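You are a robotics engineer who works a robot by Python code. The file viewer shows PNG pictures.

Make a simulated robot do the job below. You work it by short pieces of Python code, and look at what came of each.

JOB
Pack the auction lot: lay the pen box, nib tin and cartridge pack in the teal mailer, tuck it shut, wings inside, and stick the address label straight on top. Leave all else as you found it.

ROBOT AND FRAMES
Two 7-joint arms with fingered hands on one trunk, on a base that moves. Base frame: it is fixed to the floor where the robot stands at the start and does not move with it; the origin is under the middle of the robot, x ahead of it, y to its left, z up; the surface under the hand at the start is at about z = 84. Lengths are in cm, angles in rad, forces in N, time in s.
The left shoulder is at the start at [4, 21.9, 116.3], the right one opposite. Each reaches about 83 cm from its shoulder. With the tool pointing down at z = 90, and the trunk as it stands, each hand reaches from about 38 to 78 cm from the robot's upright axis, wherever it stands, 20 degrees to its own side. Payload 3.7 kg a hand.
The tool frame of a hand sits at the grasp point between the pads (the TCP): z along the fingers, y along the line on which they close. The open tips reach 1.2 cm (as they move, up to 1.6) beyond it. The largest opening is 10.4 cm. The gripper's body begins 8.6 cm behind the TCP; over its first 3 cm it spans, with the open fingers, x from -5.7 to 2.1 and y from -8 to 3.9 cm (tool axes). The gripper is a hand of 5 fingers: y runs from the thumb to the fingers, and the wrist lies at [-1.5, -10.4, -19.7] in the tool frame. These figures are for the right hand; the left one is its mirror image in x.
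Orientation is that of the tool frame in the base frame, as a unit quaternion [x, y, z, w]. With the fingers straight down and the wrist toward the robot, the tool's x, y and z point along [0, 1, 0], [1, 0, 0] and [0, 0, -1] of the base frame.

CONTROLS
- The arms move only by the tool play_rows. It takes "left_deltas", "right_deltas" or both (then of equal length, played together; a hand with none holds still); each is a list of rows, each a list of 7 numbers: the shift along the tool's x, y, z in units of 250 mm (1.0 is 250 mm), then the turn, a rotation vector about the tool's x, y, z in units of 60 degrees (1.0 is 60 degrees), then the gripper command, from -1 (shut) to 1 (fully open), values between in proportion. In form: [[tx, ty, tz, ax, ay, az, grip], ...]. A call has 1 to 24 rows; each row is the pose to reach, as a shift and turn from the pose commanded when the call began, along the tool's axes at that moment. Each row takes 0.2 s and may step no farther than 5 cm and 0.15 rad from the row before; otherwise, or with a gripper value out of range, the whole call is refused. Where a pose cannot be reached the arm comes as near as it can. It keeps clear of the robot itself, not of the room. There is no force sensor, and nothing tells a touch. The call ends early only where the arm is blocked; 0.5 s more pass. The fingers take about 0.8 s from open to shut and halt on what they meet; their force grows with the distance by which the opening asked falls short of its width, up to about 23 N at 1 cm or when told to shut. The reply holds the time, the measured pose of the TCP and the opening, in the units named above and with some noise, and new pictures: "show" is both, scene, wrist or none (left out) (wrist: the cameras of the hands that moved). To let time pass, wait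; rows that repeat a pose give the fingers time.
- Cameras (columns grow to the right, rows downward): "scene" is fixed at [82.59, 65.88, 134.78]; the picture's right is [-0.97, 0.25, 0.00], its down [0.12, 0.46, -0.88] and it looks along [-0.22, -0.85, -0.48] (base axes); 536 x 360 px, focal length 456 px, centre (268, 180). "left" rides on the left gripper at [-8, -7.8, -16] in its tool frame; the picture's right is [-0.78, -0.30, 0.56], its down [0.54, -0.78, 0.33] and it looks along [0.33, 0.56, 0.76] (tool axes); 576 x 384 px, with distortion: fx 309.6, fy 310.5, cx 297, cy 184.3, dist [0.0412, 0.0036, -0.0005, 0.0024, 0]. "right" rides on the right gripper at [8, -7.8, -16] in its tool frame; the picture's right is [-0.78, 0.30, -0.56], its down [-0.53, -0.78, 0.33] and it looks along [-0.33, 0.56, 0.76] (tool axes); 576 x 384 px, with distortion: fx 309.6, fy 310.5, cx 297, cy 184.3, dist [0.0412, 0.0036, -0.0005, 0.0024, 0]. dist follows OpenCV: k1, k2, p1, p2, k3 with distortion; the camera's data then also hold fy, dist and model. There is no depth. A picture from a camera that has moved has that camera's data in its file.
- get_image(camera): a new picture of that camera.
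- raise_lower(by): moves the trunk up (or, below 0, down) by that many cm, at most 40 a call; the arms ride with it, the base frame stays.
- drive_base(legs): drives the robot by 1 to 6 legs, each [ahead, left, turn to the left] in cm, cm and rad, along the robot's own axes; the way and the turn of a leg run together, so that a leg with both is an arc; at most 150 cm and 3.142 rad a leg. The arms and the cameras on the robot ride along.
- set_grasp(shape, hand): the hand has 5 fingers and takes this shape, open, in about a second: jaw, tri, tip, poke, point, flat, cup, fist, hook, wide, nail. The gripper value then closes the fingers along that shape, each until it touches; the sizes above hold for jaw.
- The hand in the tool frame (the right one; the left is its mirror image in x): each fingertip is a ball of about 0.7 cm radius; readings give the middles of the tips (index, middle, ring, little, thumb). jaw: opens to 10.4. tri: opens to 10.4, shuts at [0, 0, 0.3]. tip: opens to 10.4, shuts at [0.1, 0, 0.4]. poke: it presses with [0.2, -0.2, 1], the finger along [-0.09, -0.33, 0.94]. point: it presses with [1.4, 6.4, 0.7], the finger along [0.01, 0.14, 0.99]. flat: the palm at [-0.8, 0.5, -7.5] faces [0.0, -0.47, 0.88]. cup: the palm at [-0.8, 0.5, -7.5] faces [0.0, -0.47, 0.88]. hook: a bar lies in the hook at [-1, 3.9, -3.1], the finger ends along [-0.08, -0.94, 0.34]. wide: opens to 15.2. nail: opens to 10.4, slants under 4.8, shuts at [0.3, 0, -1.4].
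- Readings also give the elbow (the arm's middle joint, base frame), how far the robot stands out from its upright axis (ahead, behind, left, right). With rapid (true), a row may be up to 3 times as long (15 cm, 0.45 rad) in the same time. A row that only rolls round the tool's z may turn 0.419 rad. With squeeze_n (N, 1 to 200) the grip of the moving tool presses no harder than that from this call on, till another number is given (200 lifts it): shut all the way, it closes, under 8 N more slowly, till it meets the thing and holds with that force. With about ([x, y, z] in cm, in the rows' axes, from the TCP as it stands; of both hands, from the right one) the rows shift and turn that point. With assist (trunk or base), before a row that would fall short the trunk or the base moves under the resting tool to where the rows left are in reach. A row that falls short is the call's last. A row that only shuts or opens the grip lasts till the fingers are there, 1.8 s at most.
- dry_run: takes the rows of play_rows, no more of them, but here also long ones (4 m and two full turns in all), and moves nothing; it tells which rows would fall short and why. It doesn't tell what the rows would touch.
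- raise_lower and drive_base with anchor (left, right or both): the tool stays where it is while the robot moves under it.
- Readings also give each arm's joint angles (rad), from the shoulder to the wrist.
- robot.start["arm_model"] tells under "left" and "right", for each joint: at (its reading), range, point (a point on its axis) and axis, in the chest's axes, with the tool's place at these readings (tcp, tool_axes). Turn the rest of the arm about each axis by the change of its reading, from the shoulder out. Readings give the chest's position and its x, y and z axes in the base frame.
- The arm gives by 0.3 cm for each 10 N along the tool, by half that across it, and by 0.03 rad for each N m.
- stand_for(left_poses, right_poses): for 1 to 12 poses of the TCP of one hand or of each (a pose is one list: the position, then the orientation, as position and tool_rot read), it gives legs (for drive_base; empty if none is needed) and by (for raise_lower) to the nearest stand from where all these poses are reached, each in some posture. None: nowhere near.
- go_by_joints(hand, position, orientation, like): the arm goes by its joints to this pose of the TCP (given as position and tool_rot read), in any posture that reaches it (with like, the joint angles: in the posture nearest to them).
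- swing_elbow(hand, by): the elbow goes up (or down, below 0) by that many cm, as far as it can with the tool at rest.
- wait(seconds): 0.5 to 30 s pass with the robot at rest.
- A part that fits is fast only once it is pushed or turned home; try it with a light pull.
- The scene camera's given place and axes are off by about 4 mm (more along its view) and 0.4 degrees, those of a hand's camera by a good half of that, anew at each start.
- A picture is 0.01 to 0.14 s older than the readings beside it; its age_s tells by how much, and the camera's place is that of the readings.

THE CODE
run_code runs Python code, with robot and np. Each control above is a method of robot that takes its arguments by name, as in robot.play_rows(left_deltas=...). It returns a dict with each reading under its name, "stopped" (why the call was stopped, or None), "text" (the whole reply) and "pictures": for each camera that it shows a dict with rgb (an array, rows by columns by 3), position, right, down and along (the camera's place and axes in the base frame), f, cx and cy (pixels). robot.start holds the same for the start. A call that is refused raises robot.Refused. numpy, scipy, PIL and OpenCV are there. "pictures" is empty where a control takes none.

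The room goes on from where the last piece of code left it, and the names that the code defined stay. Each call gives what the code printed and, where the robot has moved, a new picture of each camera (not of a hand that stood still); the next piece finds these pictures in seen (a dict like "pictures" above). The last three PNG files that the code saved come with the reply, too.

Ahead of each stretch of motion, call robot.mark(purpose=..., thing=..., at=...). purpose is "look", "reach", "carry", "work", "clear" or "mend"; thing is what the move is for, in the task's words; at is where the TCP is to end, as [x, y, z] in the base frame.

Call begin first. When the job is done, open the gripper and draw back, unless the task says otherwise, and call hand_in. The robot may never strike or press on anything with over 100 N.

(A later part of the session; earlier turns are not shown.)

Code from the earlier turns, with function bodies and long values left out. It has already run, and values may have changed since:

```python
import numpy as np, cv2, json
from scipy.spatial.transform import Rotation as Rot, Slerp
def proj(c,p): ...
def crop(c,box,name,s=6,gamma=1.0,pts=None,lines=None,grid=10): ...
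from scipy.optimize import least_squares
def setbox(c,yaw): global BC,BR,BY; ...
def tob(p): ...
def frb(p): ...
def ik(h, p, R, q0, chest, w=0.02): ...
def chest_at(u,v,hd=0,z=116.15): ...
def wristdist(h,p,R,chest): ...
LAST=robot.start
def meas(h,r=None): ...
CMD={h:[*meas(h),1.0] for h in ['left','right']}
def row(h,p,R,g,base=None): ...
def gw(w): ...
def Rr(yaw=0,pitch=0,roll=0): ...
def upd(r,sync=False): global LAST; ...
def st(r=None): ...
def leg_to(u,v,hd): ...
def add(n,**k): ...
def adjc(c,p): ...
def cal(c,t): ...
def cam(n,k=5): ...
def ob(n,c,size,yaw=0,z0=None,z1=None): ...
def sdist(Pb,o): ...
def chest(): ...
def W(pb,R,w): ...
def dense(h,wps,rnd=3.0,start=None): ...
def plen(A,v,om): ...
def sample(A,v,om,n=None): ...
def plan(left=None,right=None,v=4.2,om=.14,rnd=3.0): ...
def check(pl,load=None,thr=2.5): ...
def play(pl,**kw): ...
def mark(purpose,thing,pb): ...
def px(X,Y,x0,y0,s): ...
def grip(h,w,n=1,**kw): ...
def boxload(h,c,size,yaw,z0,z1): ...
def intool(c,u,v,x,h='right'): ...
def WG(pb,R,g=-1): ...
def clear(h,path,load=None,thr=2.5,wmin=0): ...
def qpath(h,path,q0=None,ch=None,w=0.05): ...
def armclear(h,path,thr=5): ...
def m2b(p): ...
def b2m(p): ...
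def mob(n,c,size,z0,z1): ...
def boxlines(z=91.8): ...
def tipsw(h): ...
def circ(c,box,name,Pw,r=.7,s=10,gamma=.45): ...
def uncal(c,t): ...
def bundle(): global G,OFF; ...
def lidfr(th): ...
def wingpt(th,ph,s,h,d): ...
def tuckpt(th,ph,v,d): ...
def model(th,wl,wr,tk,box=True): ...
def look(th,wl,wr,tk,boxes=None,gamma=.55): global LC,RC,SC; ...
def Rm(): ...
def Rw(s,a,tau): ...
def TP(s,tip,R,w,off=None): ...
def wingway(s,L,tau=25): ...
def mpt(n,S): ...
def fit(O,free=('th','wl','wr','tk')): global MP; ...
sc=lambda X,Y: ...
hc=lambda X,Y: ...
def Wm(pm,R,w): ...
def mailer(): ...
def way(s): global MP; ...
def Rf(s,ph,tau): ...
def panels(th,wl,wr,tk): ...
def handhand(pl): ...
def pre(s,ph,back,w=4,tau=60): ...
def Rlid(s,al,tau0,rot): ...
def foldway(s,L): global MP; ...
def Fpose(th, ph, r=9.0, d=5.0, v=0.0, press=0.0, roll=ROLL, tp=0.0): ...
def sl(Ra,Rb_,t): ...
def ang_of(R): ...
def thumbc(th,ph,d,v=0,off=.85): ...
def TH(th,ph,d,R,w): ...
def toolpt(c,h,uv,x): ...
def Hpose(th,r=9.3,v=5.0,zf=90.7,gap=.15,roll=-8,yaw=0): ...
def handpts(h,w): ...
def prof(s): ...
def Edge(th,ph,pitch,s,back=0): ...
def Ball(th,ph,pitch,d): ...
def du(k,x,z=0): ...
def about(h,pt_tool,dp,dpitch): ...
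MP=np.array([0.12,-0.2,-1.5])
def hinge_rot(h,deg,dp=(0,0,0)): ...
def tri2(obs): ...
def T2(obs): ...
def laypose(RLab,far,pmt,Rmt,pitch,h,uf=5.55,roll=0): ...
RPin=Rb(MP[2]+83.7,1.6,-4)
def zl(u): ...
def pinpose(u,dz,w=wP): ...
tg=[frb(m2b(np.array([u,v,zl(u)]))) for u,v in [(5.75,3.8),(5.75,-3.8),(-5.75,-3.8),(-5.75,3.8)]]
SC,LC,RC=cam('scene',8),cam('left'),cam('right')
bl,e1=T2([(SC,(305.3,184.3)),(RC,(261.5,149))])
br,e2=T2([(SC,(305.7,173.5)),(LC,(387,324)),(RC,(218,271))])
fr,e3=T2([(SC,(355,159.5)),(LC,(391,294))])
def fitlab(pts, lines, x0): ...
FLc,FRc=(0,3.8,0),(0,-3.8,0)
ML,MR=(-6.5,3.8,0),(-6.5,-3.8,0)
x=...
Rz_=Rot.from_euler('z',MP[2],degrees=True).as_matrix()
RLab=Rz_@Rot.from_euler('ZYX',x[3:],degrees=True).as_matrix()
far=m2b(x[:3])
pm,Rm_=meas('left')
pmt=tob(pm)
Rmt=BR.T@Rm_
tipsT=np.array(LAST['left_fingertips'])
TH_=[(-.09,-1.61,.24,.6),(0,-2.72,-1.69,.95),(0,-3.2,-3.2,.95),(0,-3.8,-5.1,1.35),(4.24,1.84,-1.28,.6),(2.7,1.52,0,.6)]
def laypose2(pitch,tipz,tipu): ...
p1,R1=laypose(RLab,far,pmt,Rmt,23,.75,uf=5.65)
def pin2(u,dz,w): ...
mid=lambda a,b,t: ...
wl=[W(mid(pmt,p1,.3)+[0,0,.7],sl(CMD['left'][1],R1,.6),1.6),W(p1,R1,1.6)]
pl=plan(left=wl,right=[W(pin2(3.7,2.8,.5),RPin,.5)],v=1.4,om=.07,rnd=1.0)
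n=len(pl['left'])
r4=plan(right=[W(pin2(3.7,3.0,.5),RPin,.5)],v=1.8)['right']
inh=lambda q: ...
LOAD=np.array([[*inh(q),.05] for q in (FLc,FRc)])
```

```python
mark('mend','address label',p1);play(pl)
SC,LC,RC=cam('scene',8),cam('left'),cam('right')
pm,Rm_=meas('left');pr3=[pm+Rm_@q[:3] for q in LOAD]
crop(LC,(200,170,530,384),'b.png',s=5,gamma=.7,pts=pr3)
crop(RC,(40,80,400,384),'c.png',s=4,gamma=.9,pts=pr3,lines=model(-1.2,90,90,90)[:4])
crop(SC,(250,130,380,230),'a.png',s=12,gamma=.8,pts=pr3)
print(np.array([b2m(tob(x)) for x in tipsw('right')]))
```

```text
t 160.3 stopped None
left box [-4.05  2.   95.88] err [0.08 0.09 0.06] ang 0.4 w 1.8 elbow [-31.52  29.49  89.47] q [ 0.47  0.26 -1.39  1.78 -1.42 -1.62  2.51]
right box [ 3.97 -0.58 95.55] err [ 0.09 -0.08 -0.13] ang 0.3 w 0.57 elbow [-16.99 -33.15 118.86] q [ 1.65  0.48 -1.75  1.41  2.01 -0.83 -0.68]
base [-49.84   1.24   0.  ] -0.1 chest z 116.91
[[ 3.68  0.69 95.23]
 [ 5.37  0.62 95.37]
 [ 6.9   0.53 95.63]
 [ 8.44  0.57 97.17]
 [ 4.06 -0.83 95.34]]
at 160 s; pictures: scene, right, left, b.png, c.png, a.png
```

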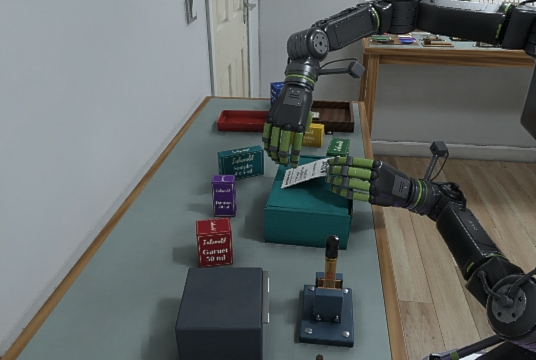

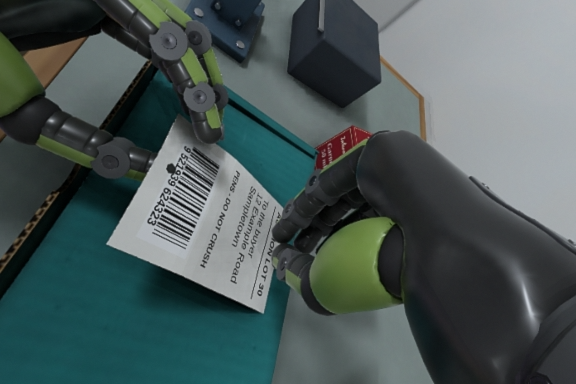

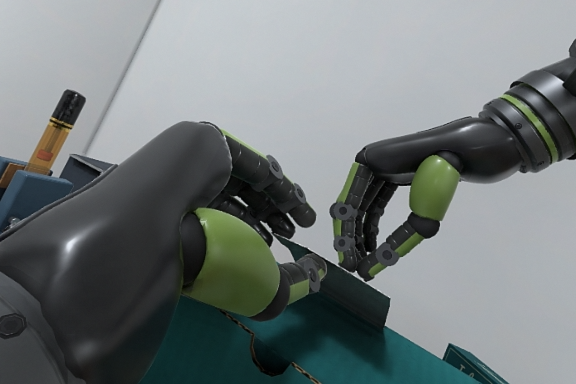

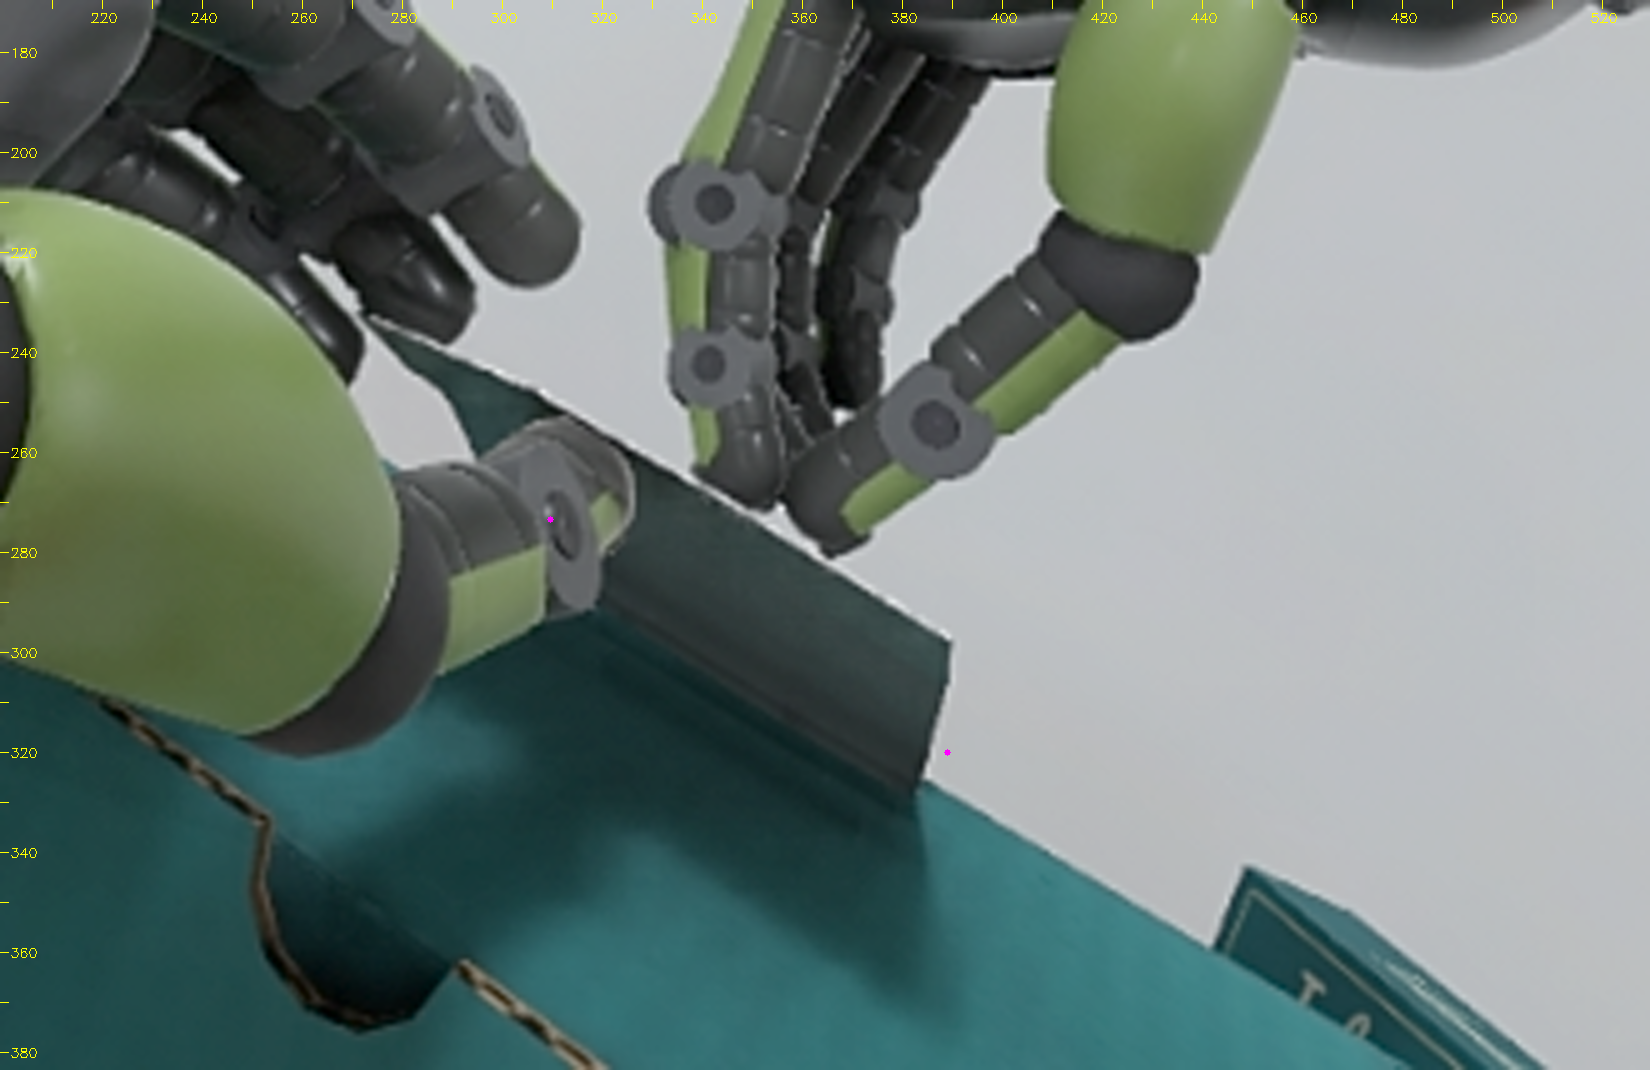

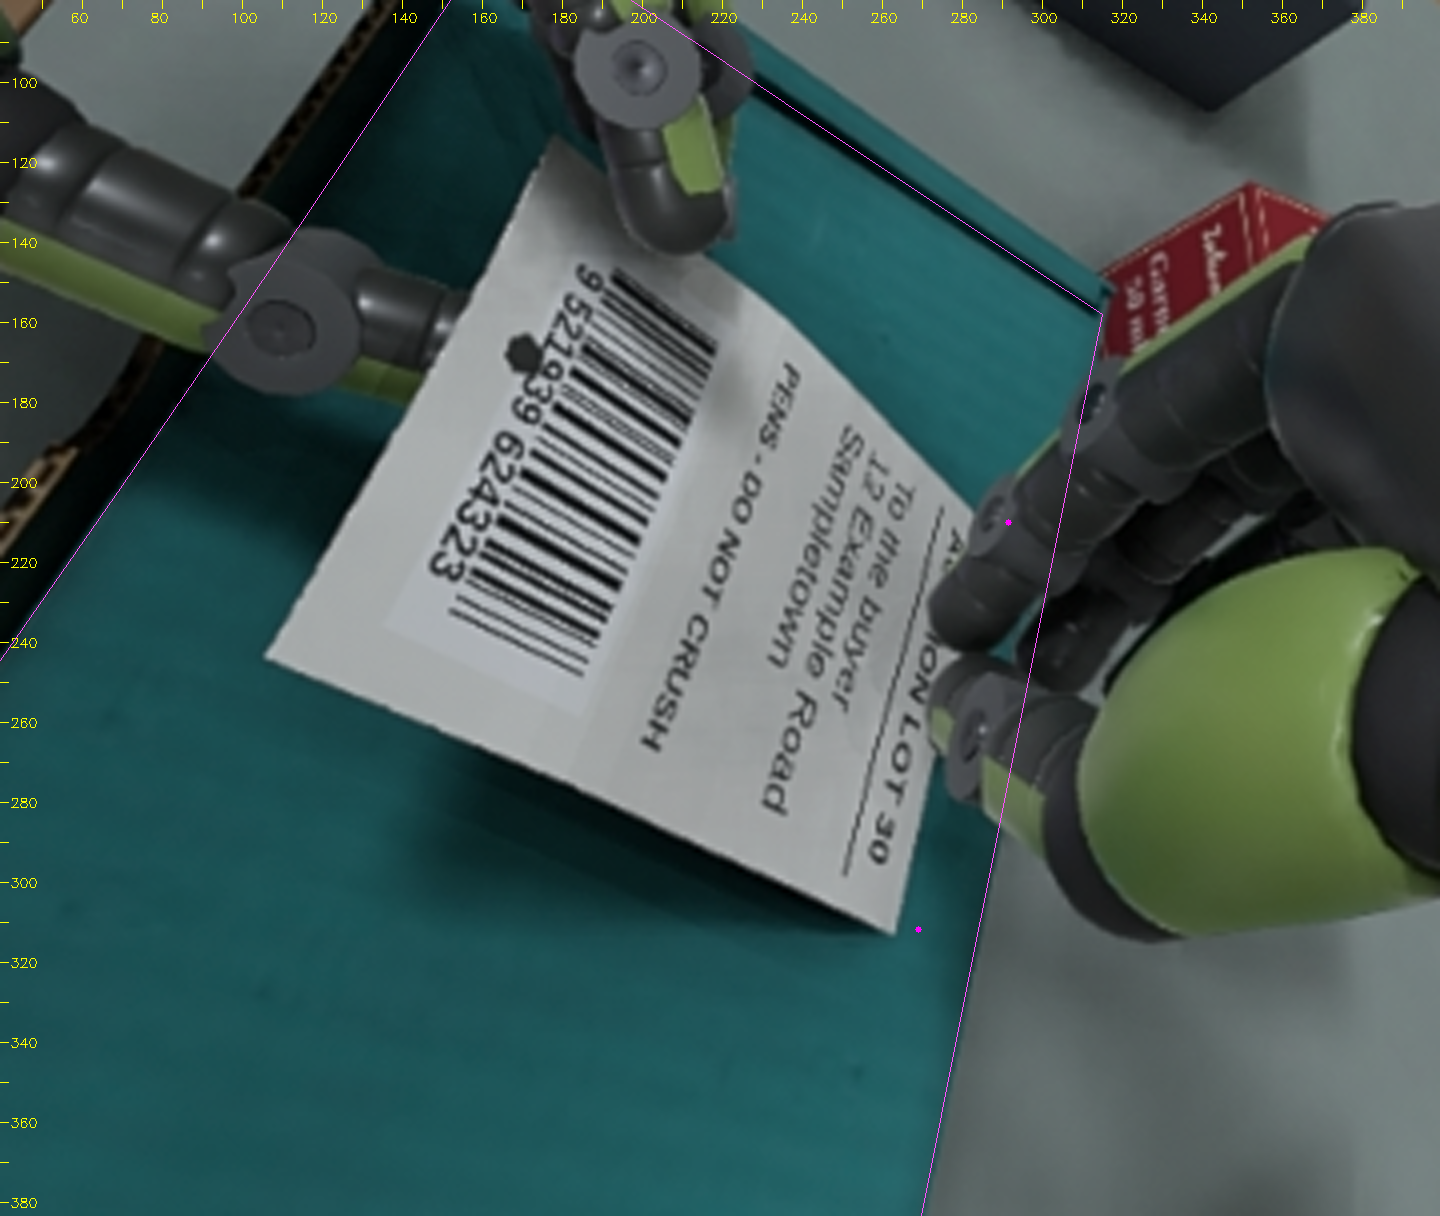

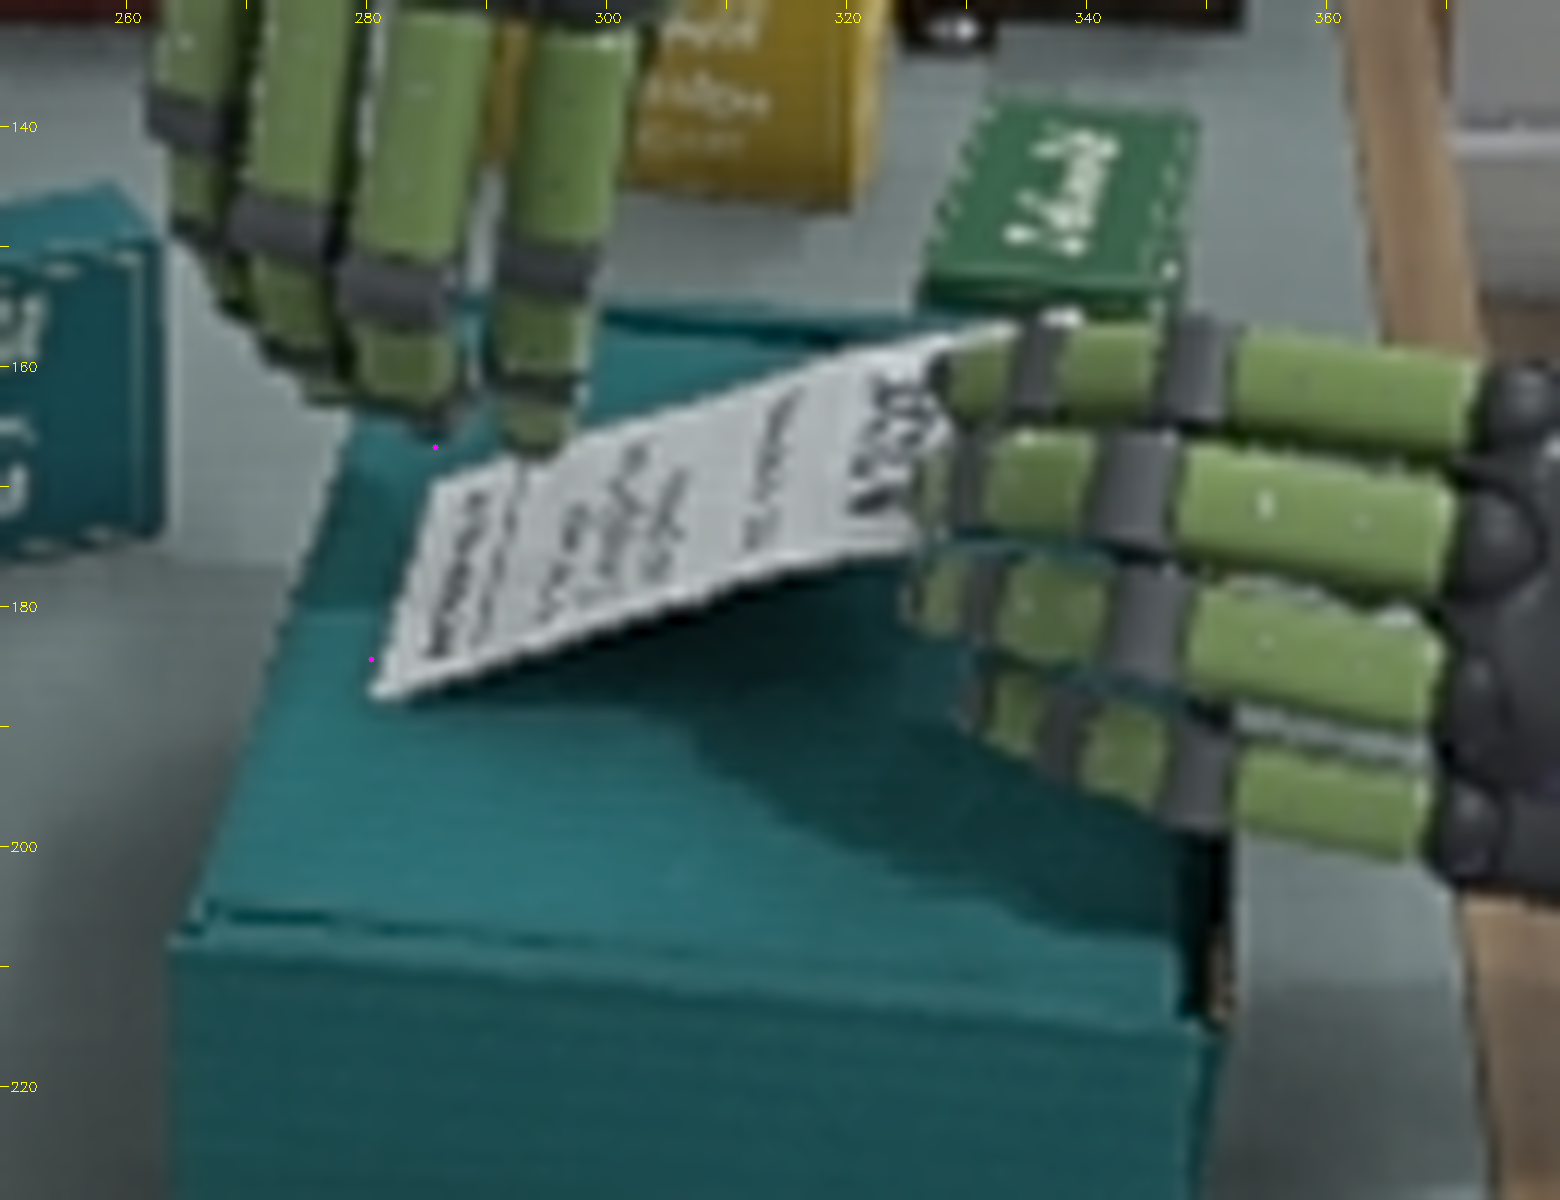

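```python
import inspect
SC=cam('scene');LC=cam('left');RC=cam('right')
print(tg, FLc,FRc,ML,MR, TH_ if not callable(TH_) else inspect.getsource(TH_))
ln=[(tg[i],tg[(i+1)%4]) for i in range(4)]
crop(SC,(250,140,370,230),'s.png',s=8,lines=ln)
crop(RC,(60,110,380,384),'r.png',s=3,lines=ln,grid=20)
crop(LC,(200,100,576,384),'l.png',s=3,lines=ln,grid=20)
print(b2m(tipsw('left')).round(2) if False else [b2m(tob(x)).round(2) for x in tipsw('left')])
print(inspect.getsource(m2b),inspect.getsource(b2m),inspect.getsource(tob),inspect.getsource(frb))
```

```text
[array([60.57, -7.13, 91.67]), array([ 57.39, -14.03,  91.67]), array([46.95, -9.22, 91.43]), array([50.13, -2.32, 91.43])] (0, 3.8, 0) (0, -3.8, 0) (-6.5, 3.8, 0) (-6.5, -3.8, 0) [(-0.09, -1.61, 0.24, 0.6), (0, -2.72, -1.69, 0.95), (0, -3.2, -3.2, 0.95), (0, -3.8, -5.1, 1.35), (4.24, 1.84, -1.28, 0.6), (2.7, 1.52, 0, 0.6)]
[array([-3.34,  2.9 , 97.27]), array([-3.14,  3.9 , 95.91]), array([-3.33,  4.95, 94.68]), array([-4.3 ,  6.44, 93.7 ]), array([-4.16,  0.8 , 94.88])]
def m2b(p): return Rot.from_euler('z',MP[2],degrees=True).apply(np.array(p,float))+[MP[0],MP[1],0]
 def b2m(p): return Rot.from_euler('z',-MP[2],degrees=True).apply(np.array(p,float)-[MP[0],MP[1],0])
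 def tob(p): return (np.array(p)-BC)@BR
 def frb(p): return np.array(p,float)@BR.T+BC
at 160 s; pictures: s.png, r.png, l.png
```

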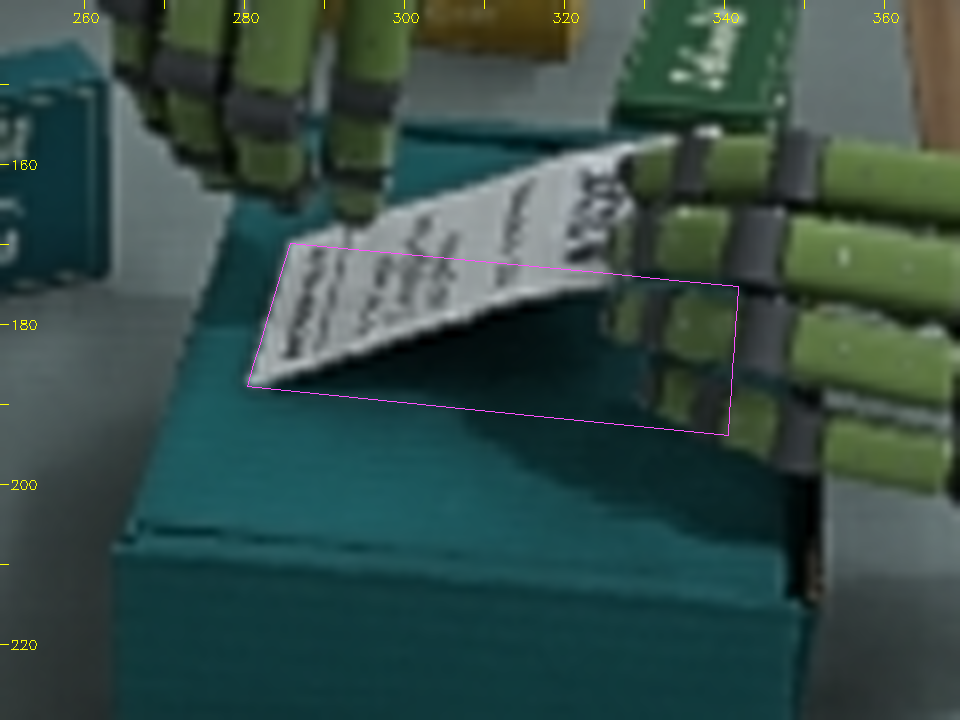

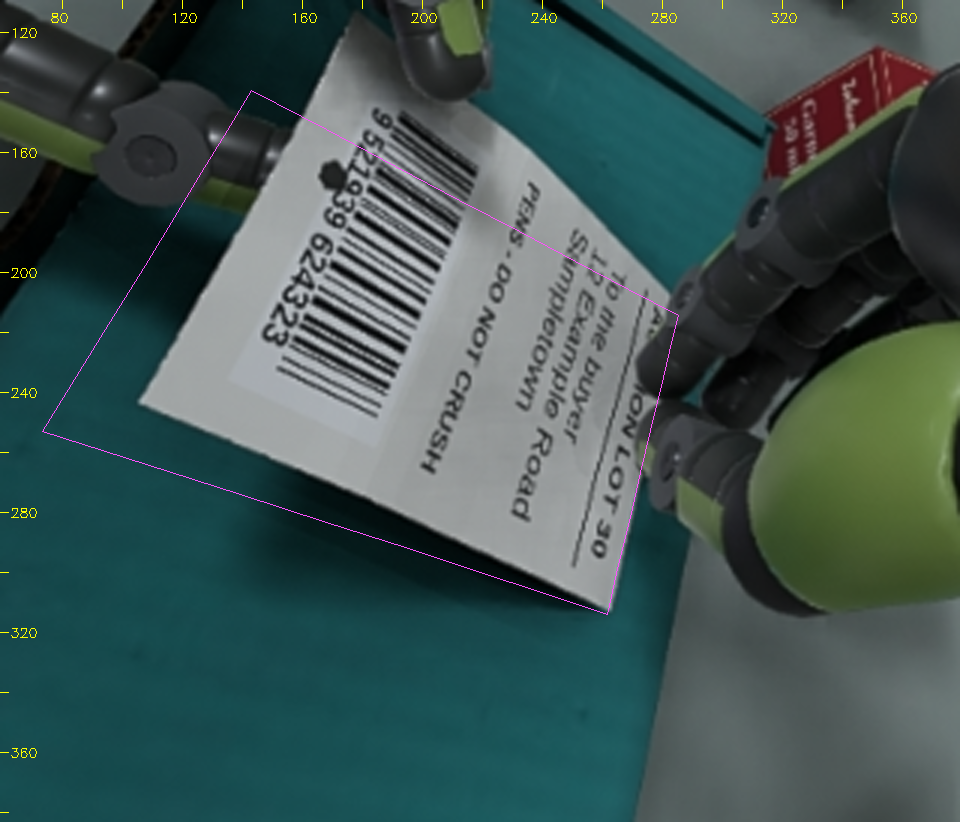

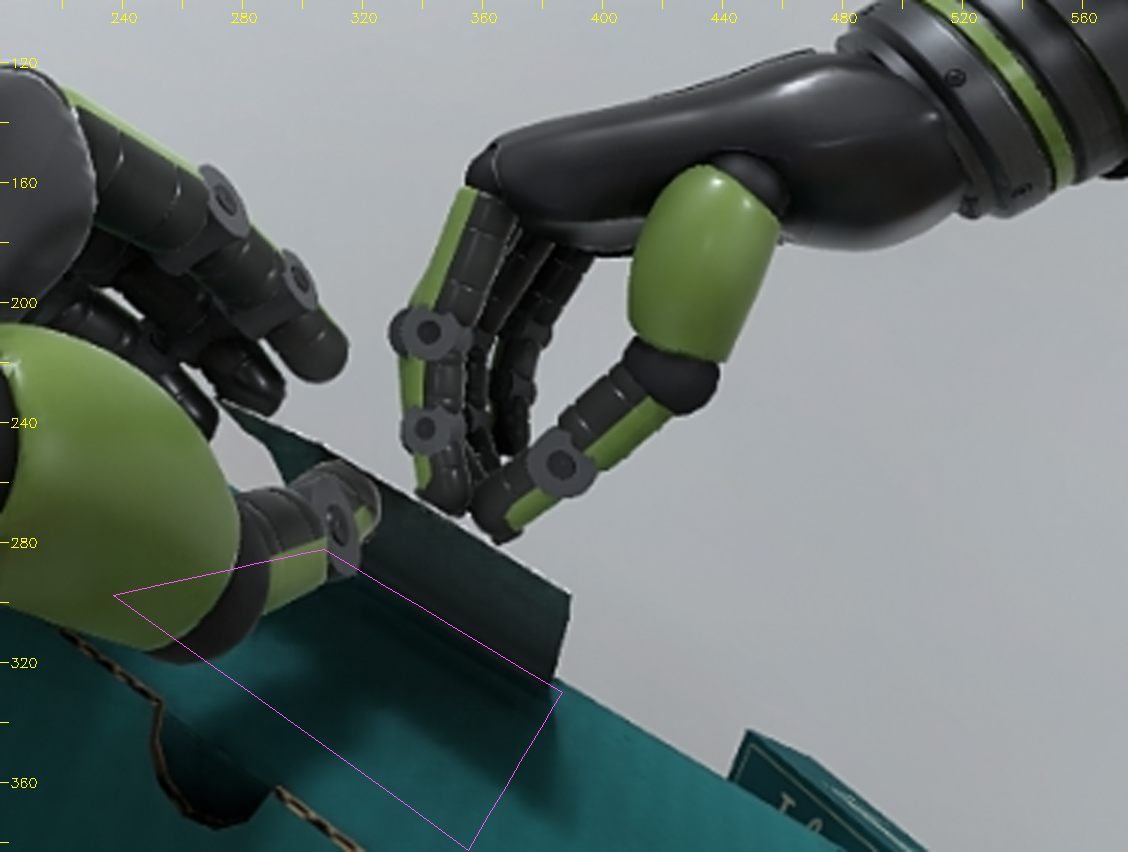

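```python
for pit,tz,tu in [(23,94.88,-4.16),(34,94.2,-4.25),(45,93.5,-4.35),(40,93.5,-4.35)]:
    p,R=laypose2(pit,tz,tu);Rt_=BR.T@R
    print(pit,p.round(2),[ (b2m(p+Rt_@np.array(x[:3]))-[0,0,x[3]]).round(2).tolist() for x in TH_])
p2,R2_=laypose2(45,93.5,-4.35)
pl=plan(left=[W(p2,R2_,1.6)],right=[W(pin2(3.5,1.1,.5),RPin,.5)],v=.8,om=.06)
handhand(pl);check(pl)
print(LAST['left_fingertips'],tipsT)
```

```text
23 [-4.08  1.91 95.8 ] [[-4.16, 0.75, 94.28], [-6.26, 0.45, 93.24], [-7.82, 0.48, 92.99], [-9.79, 0.51, 92.28], [-4.29, 6.35, 93.01], [-3.33, 4.86, 93.99]]
34 [-3.99  1.91 95.08] [[-4.25, 0.75, 93.6], [-6.44, 0.45, 92.97], [-8.02, 0.48, 93.02], [-10.02, 0.51, 92.69], [-4.62, 6.35, 92.38], [-3.49, 4.86, 93.16]]
45 [-3.93  1.91 94.3 ] [[-4.35, 0.75, 92.9], [-6.55, 0.45, 92.69], [-8.1, 0.48, 93.05], [-10.04, 0.51, 93.1], [-4.94, 6.35, 91.77], [-3.69, 4.86, 92.32]]
40 [-4.    1.91 94.34] [[-4.35, 0.75, 92.9], [-6.56, 0.45, 92.5], [-8.13, 0.48, 92.72], [-10.1, 0.51, 92.6], [-4.84, 6.35, 91.72], [-3.64, 4.86, 92.38]]
hand-hand (np.float64(4.3), 8)
rows 9
left clear {'front': (0.9, 8), 'sideL': (2.3, 3), 'lid': (-0.3, 8)}
right clear {'lid': (1.0, 8), 'back': (1.5, 8)}
every row is in reach
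left 
[[-0.58, 1.54, 0.42], [1.12, 1.52, 0.41], [2.7, 1.52, 0.0], [4.24, 1.84, -1.28], [-0.05, -1.69, 0.23]] [[-0.58  1.54  0.42]
 [ 1.12  1.52  0.41]
 [ 2.7   1.52  0.  ]
 [ 4.24  1.84 -1.28]
 [-0.09 -1.61  0.24]]
at 160 s; pictures: scene
```

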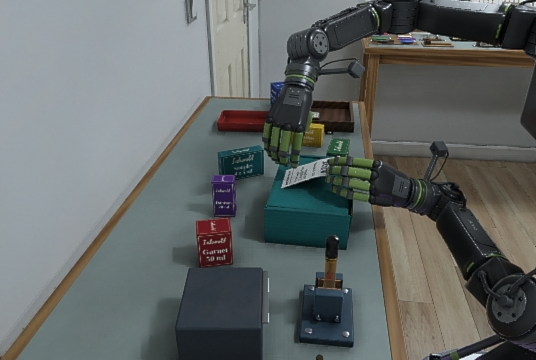

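```python
p2,R2_=laypose2(45,93.62,-4.35)
pl=plan(left=[W(p2,R2_,1.6)],right=[W(pin2(3.5,1.3,.5),RPin,.5)],v=.8,om=.06)
mark('mend','address label',p2)
play(pl)
def lk(box_r=(60,90,380,384)):
    global SC,LC,RC
    SC=cam('scene');LC=cam('left');RC=cam('right')
    crop(SC,(250,140,370,230),'s.png',s=8,lines=ln)
    crop(RC,box_r,'r.png',s=3,lines=ln,grid=20)
    crop(LC,(200,100,576,384),'l.png',s=3,lines=ln,grid=20)
    for h in('left','right'): print(h,[b2m(tob(x)).round(2).tolist() for x in tipsw(h)])
lk()
```

```text
t 163.3 stopped None
left box [-3.9   2.02 94.43] err [0.03 0.11 0.01] ang 0.2 w 1.66 elbow [-32.12  28.47  88.81] q [ 0.45  0.23 -1.27  2.   -1.05 -1.63  2.15]
right box [ 3.75 -0.59 94.  ] err [ 0.07 -0.09  0.03] ang 0.1 w 0.56 elbow [-16.75 -33.34 118.34] q [ 1.65  0.48 -1.79  1.42  2.02 -0.8  -0.69]
base [-49.84   1.24   0.  ] -0.1 chest z 116.38
left [[-2.72, 2.92, 95.47], [-3.03, 3.92, 94.13], [-3.66, 4.97, 93.05], [-4.92, 6.46, 92.5], [-4.24, 0.95, 93.54]]
right [[3.49, 0.9, 93.66], [5.2, 0.79, 93.69], [6.68, 0.52, 94.09], [8.21, 0.55, 95.63], [3.88, -1.24, 93.63]]
at 163 s; pictures: scene, right, left, s.png, r.png, l.png
```

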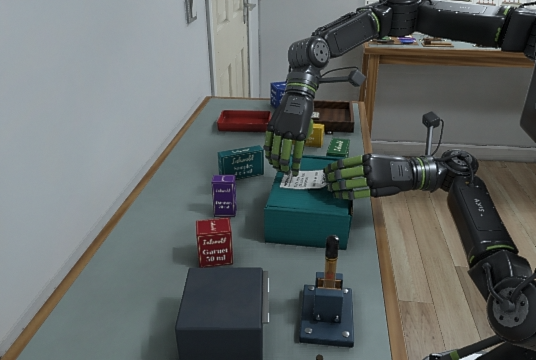

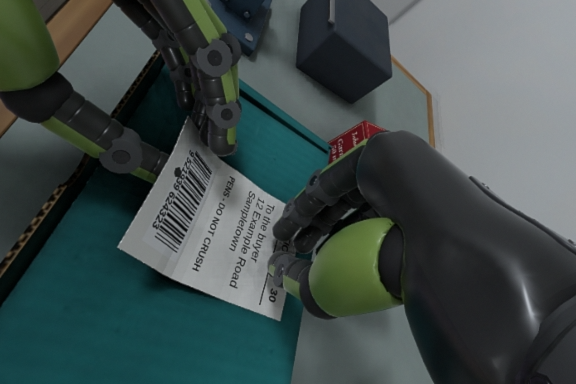

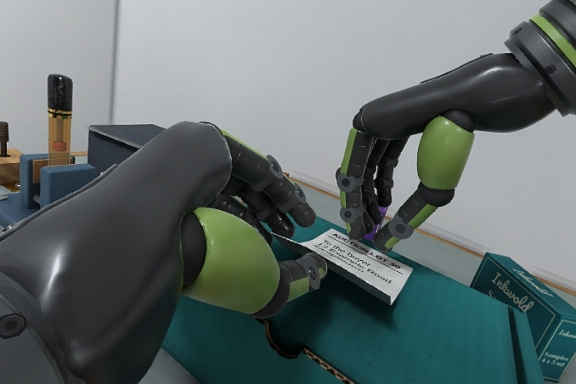

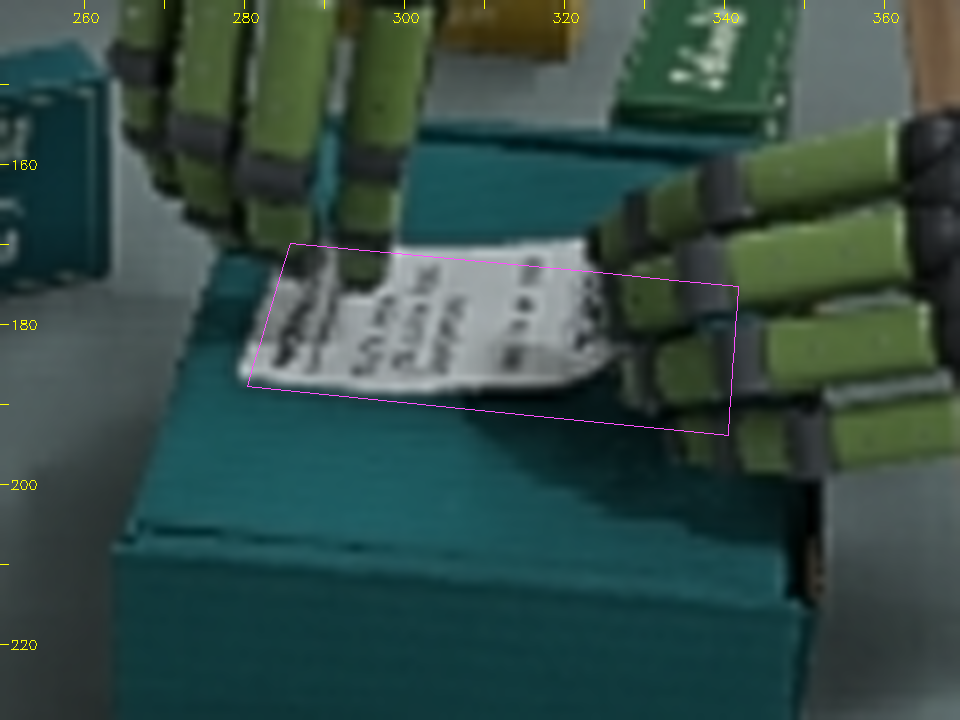

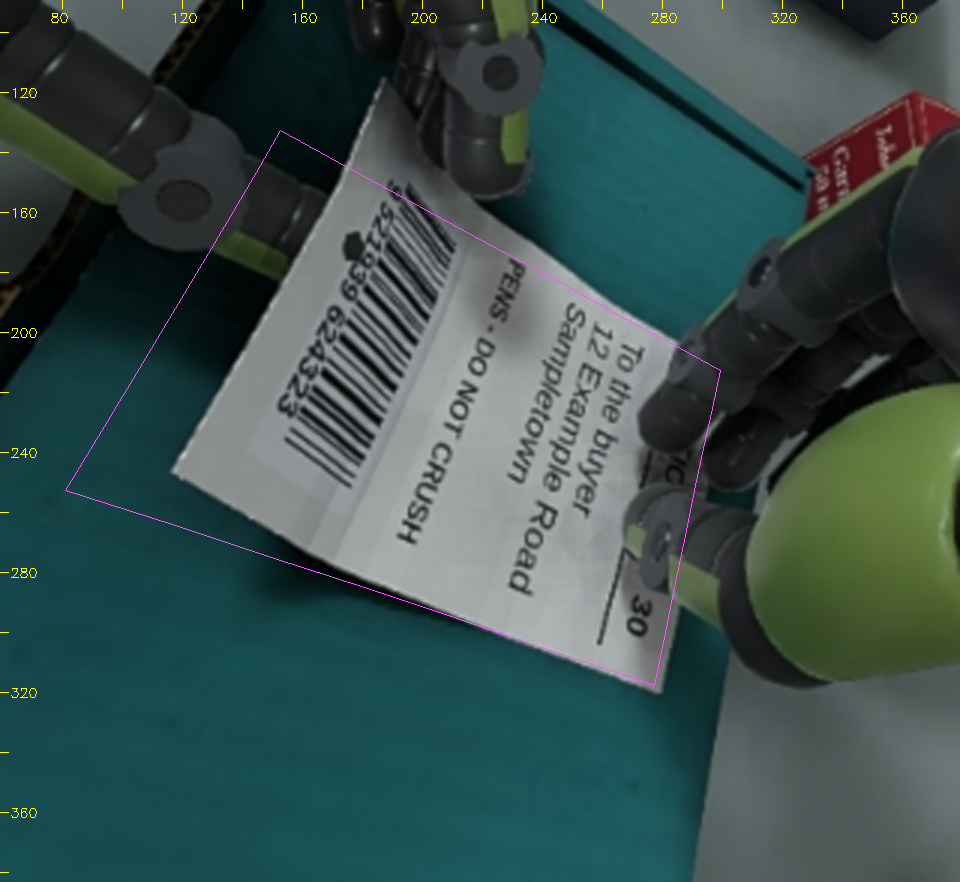

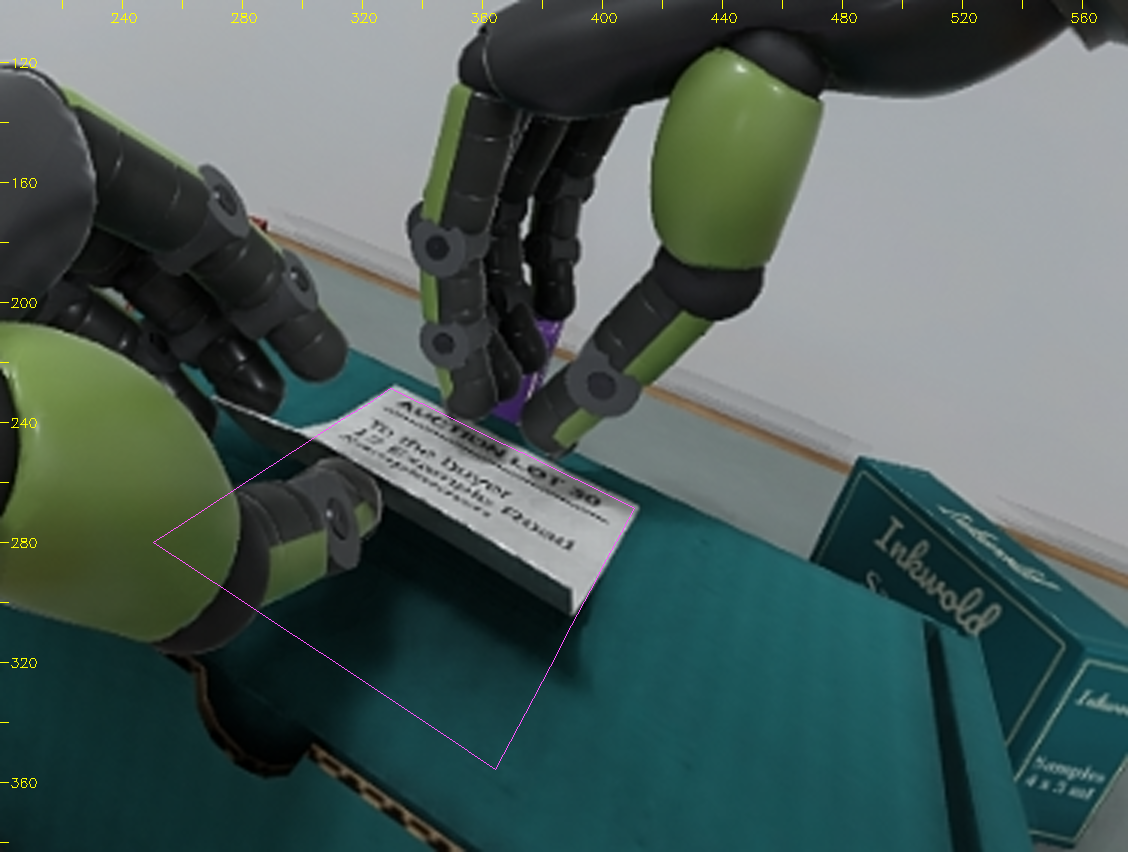

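```python
mark('work','address label',pin2(3.5,-.5,.5))
rows=[W(pin2(3.5,d,.5),RPin,.5) for d in (.8,.3,-.1,-.4,-.6,-.6,-.6,-.6)]
play({'right':rows})
lk()
```

```text
t 165.1 stopped None
left box [-3.96  2.05 94.47] err [-0.02  0.14  0.05] ang 0.2 w 1.37 elbow [-32.18  28.63  88.73] q [ 0.45  0.23 -1.26  2.   -1.05 -1.63  2.15]
right box [ 3.88 -0.5  92.84] err [ 0.2  -0.01  0.77] ang 0.4 w 0.43 elbow [-16.8  -32.92 117.65] q [ 1.62  0.47 -1.79  1.41  2.   -0.78 -0.7 ]
base [-49.84   1.24   0.  ] -0.1 chest z 116.5
left [[-2.78, 2.95, 95.51], [-3.08, 3.95, 94.17], [-3.72, 5.0, 93.09], [-4.98, 6.49, 92.54], [-4.3, 1.01, 93.59]]
right [[3.62, 0.99, 92.5], [5.33, 0.88, 92.53], [6.8, 0.6, 92.94], [8.33, 0.64, 94.49], [3.94, -1.02, 92.57]]
at 165 s; pictures: scene, right, s.png, r.png, l.png
```

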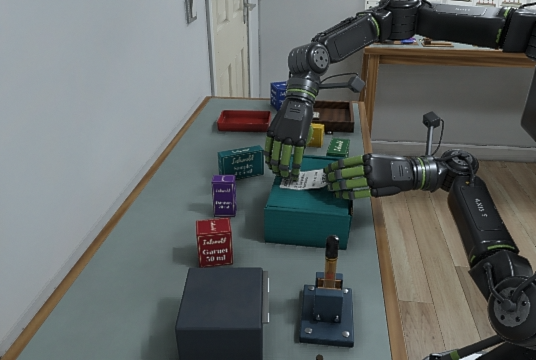

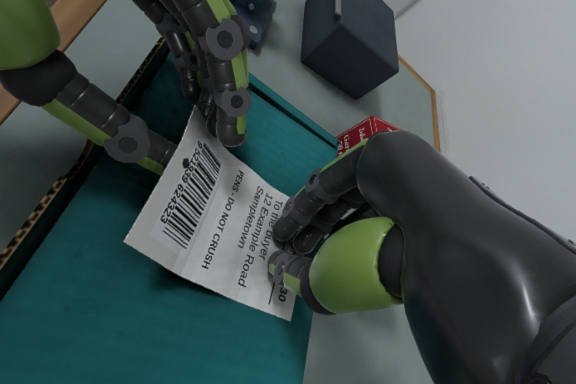

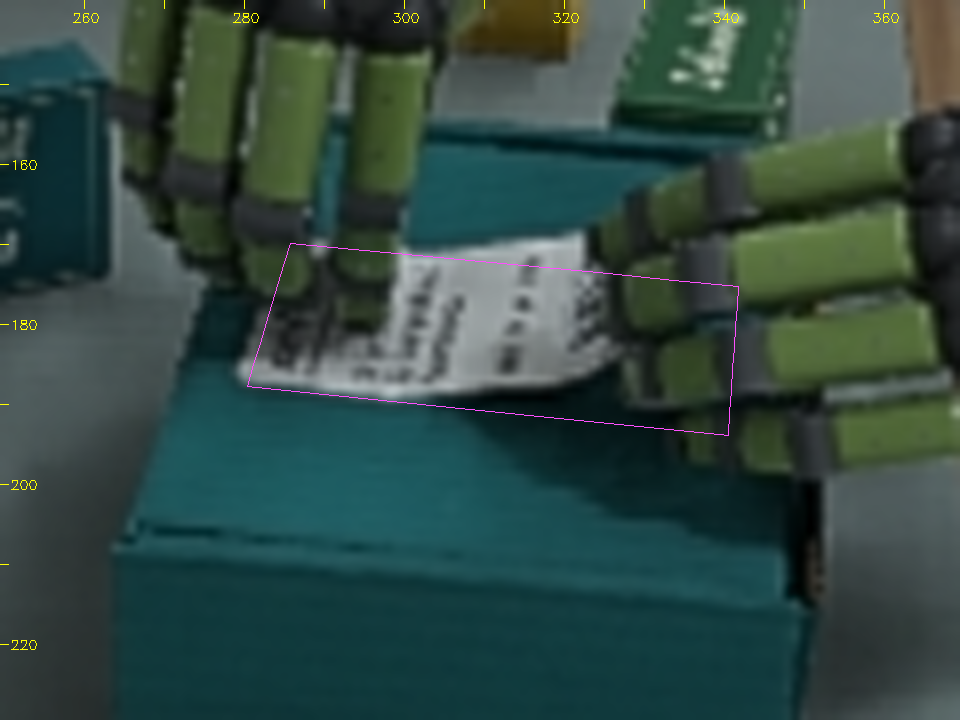

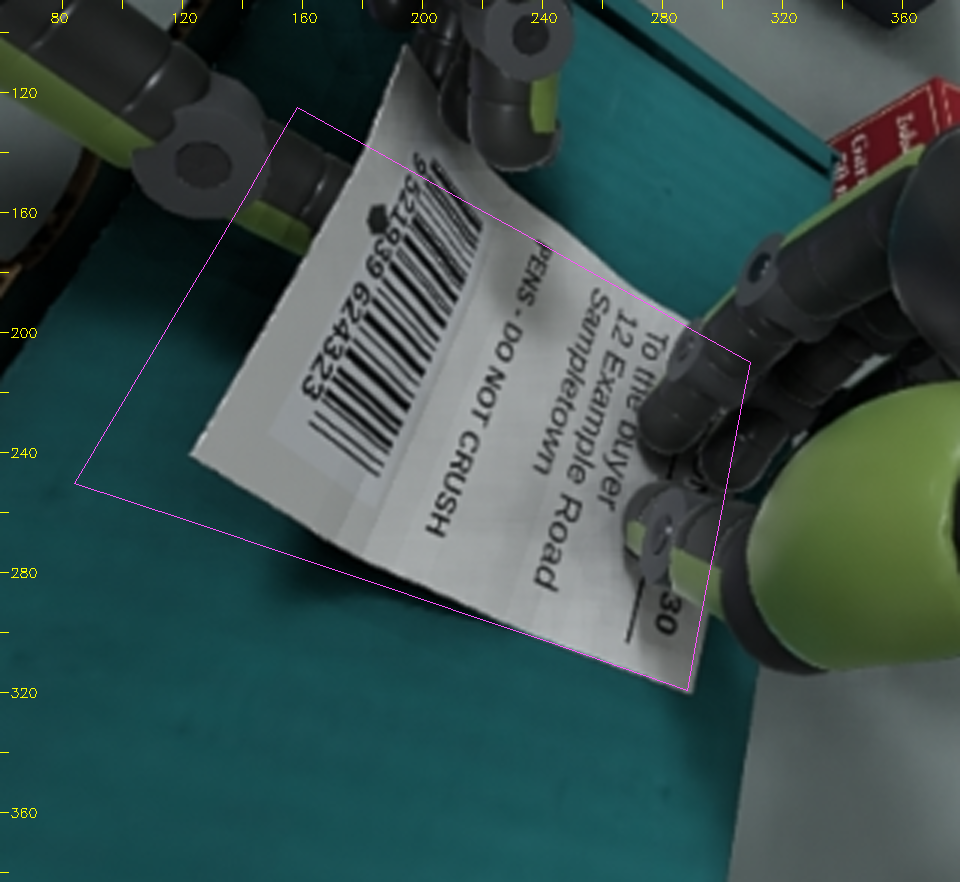

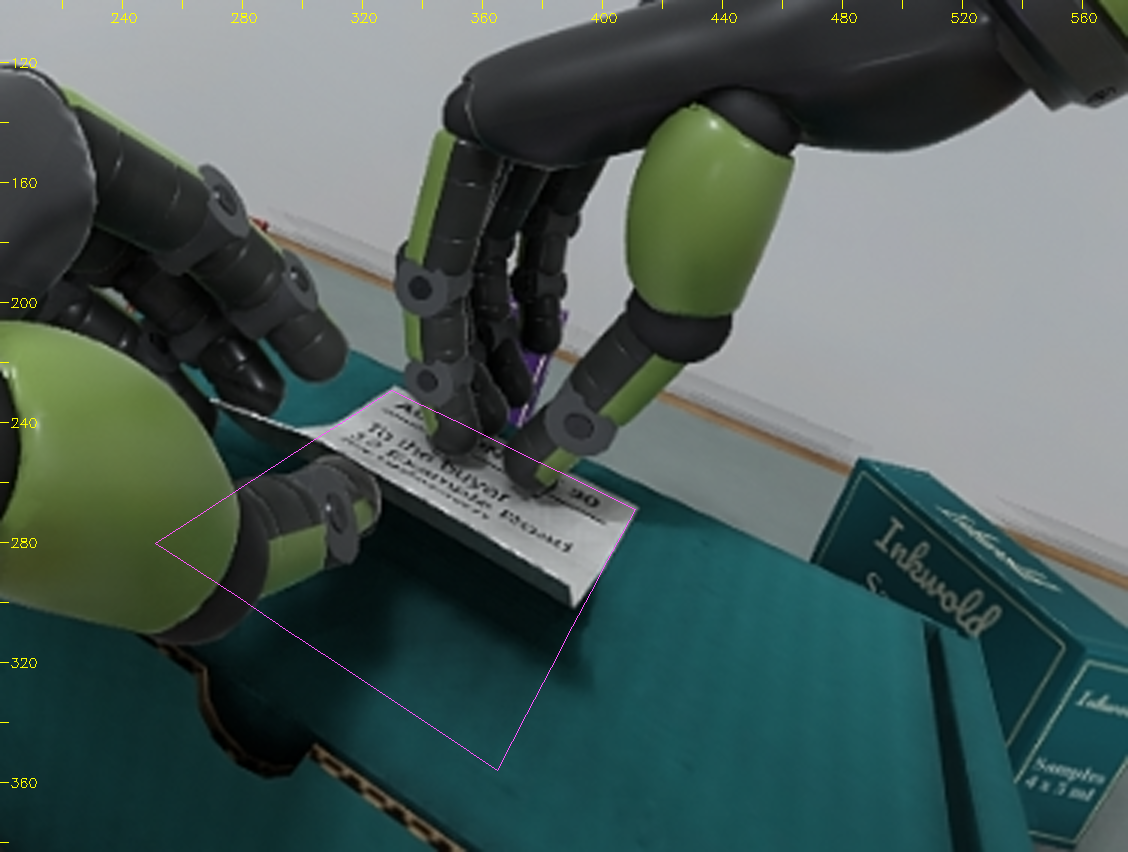

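```python
k=[about('left',tipsT[4],(-d,0,0),0) for d in (.25,.5,.75,1.0,1.15)]
mark('work','address label',tob(k[-1][0]))
play({'left':k})
lk()
```

```text
t 166.7 stopped None
left box [-4.89  2.03 94.36] err [ 0.19  0.08 -0.06] ang 0.6 w 1.63 elbow [-32.09  28.5   88.39] q [ 0.44  0.23 -1.29  2.02 -1.07 -1.66  2.15]
right box [ 3.88 -0.36 92.71] err [0.2  0.14 0.64] ang 0.3 w 0.59 elbow [-16.8  -32.92 117.65] q [ 1.62  0.47 -1.79  1.41  2.   -0.78 -0.69]
base [-49.83   1.25   0.  ] -0.1 chest z 116.44
left [[-3.71, 2.89, 95.4], [-4.03, 3.9, 94.07], [-4.67, 4.95, 93.0], [-5.94, 6.44, 92.45], [-5.31, 0.88, 93.47]]
right [[3.57, 1.05, 92.34], [5.33, 1.03, 92.4], [6.8, 0.75, 92.81], [8.34, 0.78, 94.35], [3.82, -0.95, 92.41]]
at 167 s; pictures: scene, left, s.png, r.png, l.png
```

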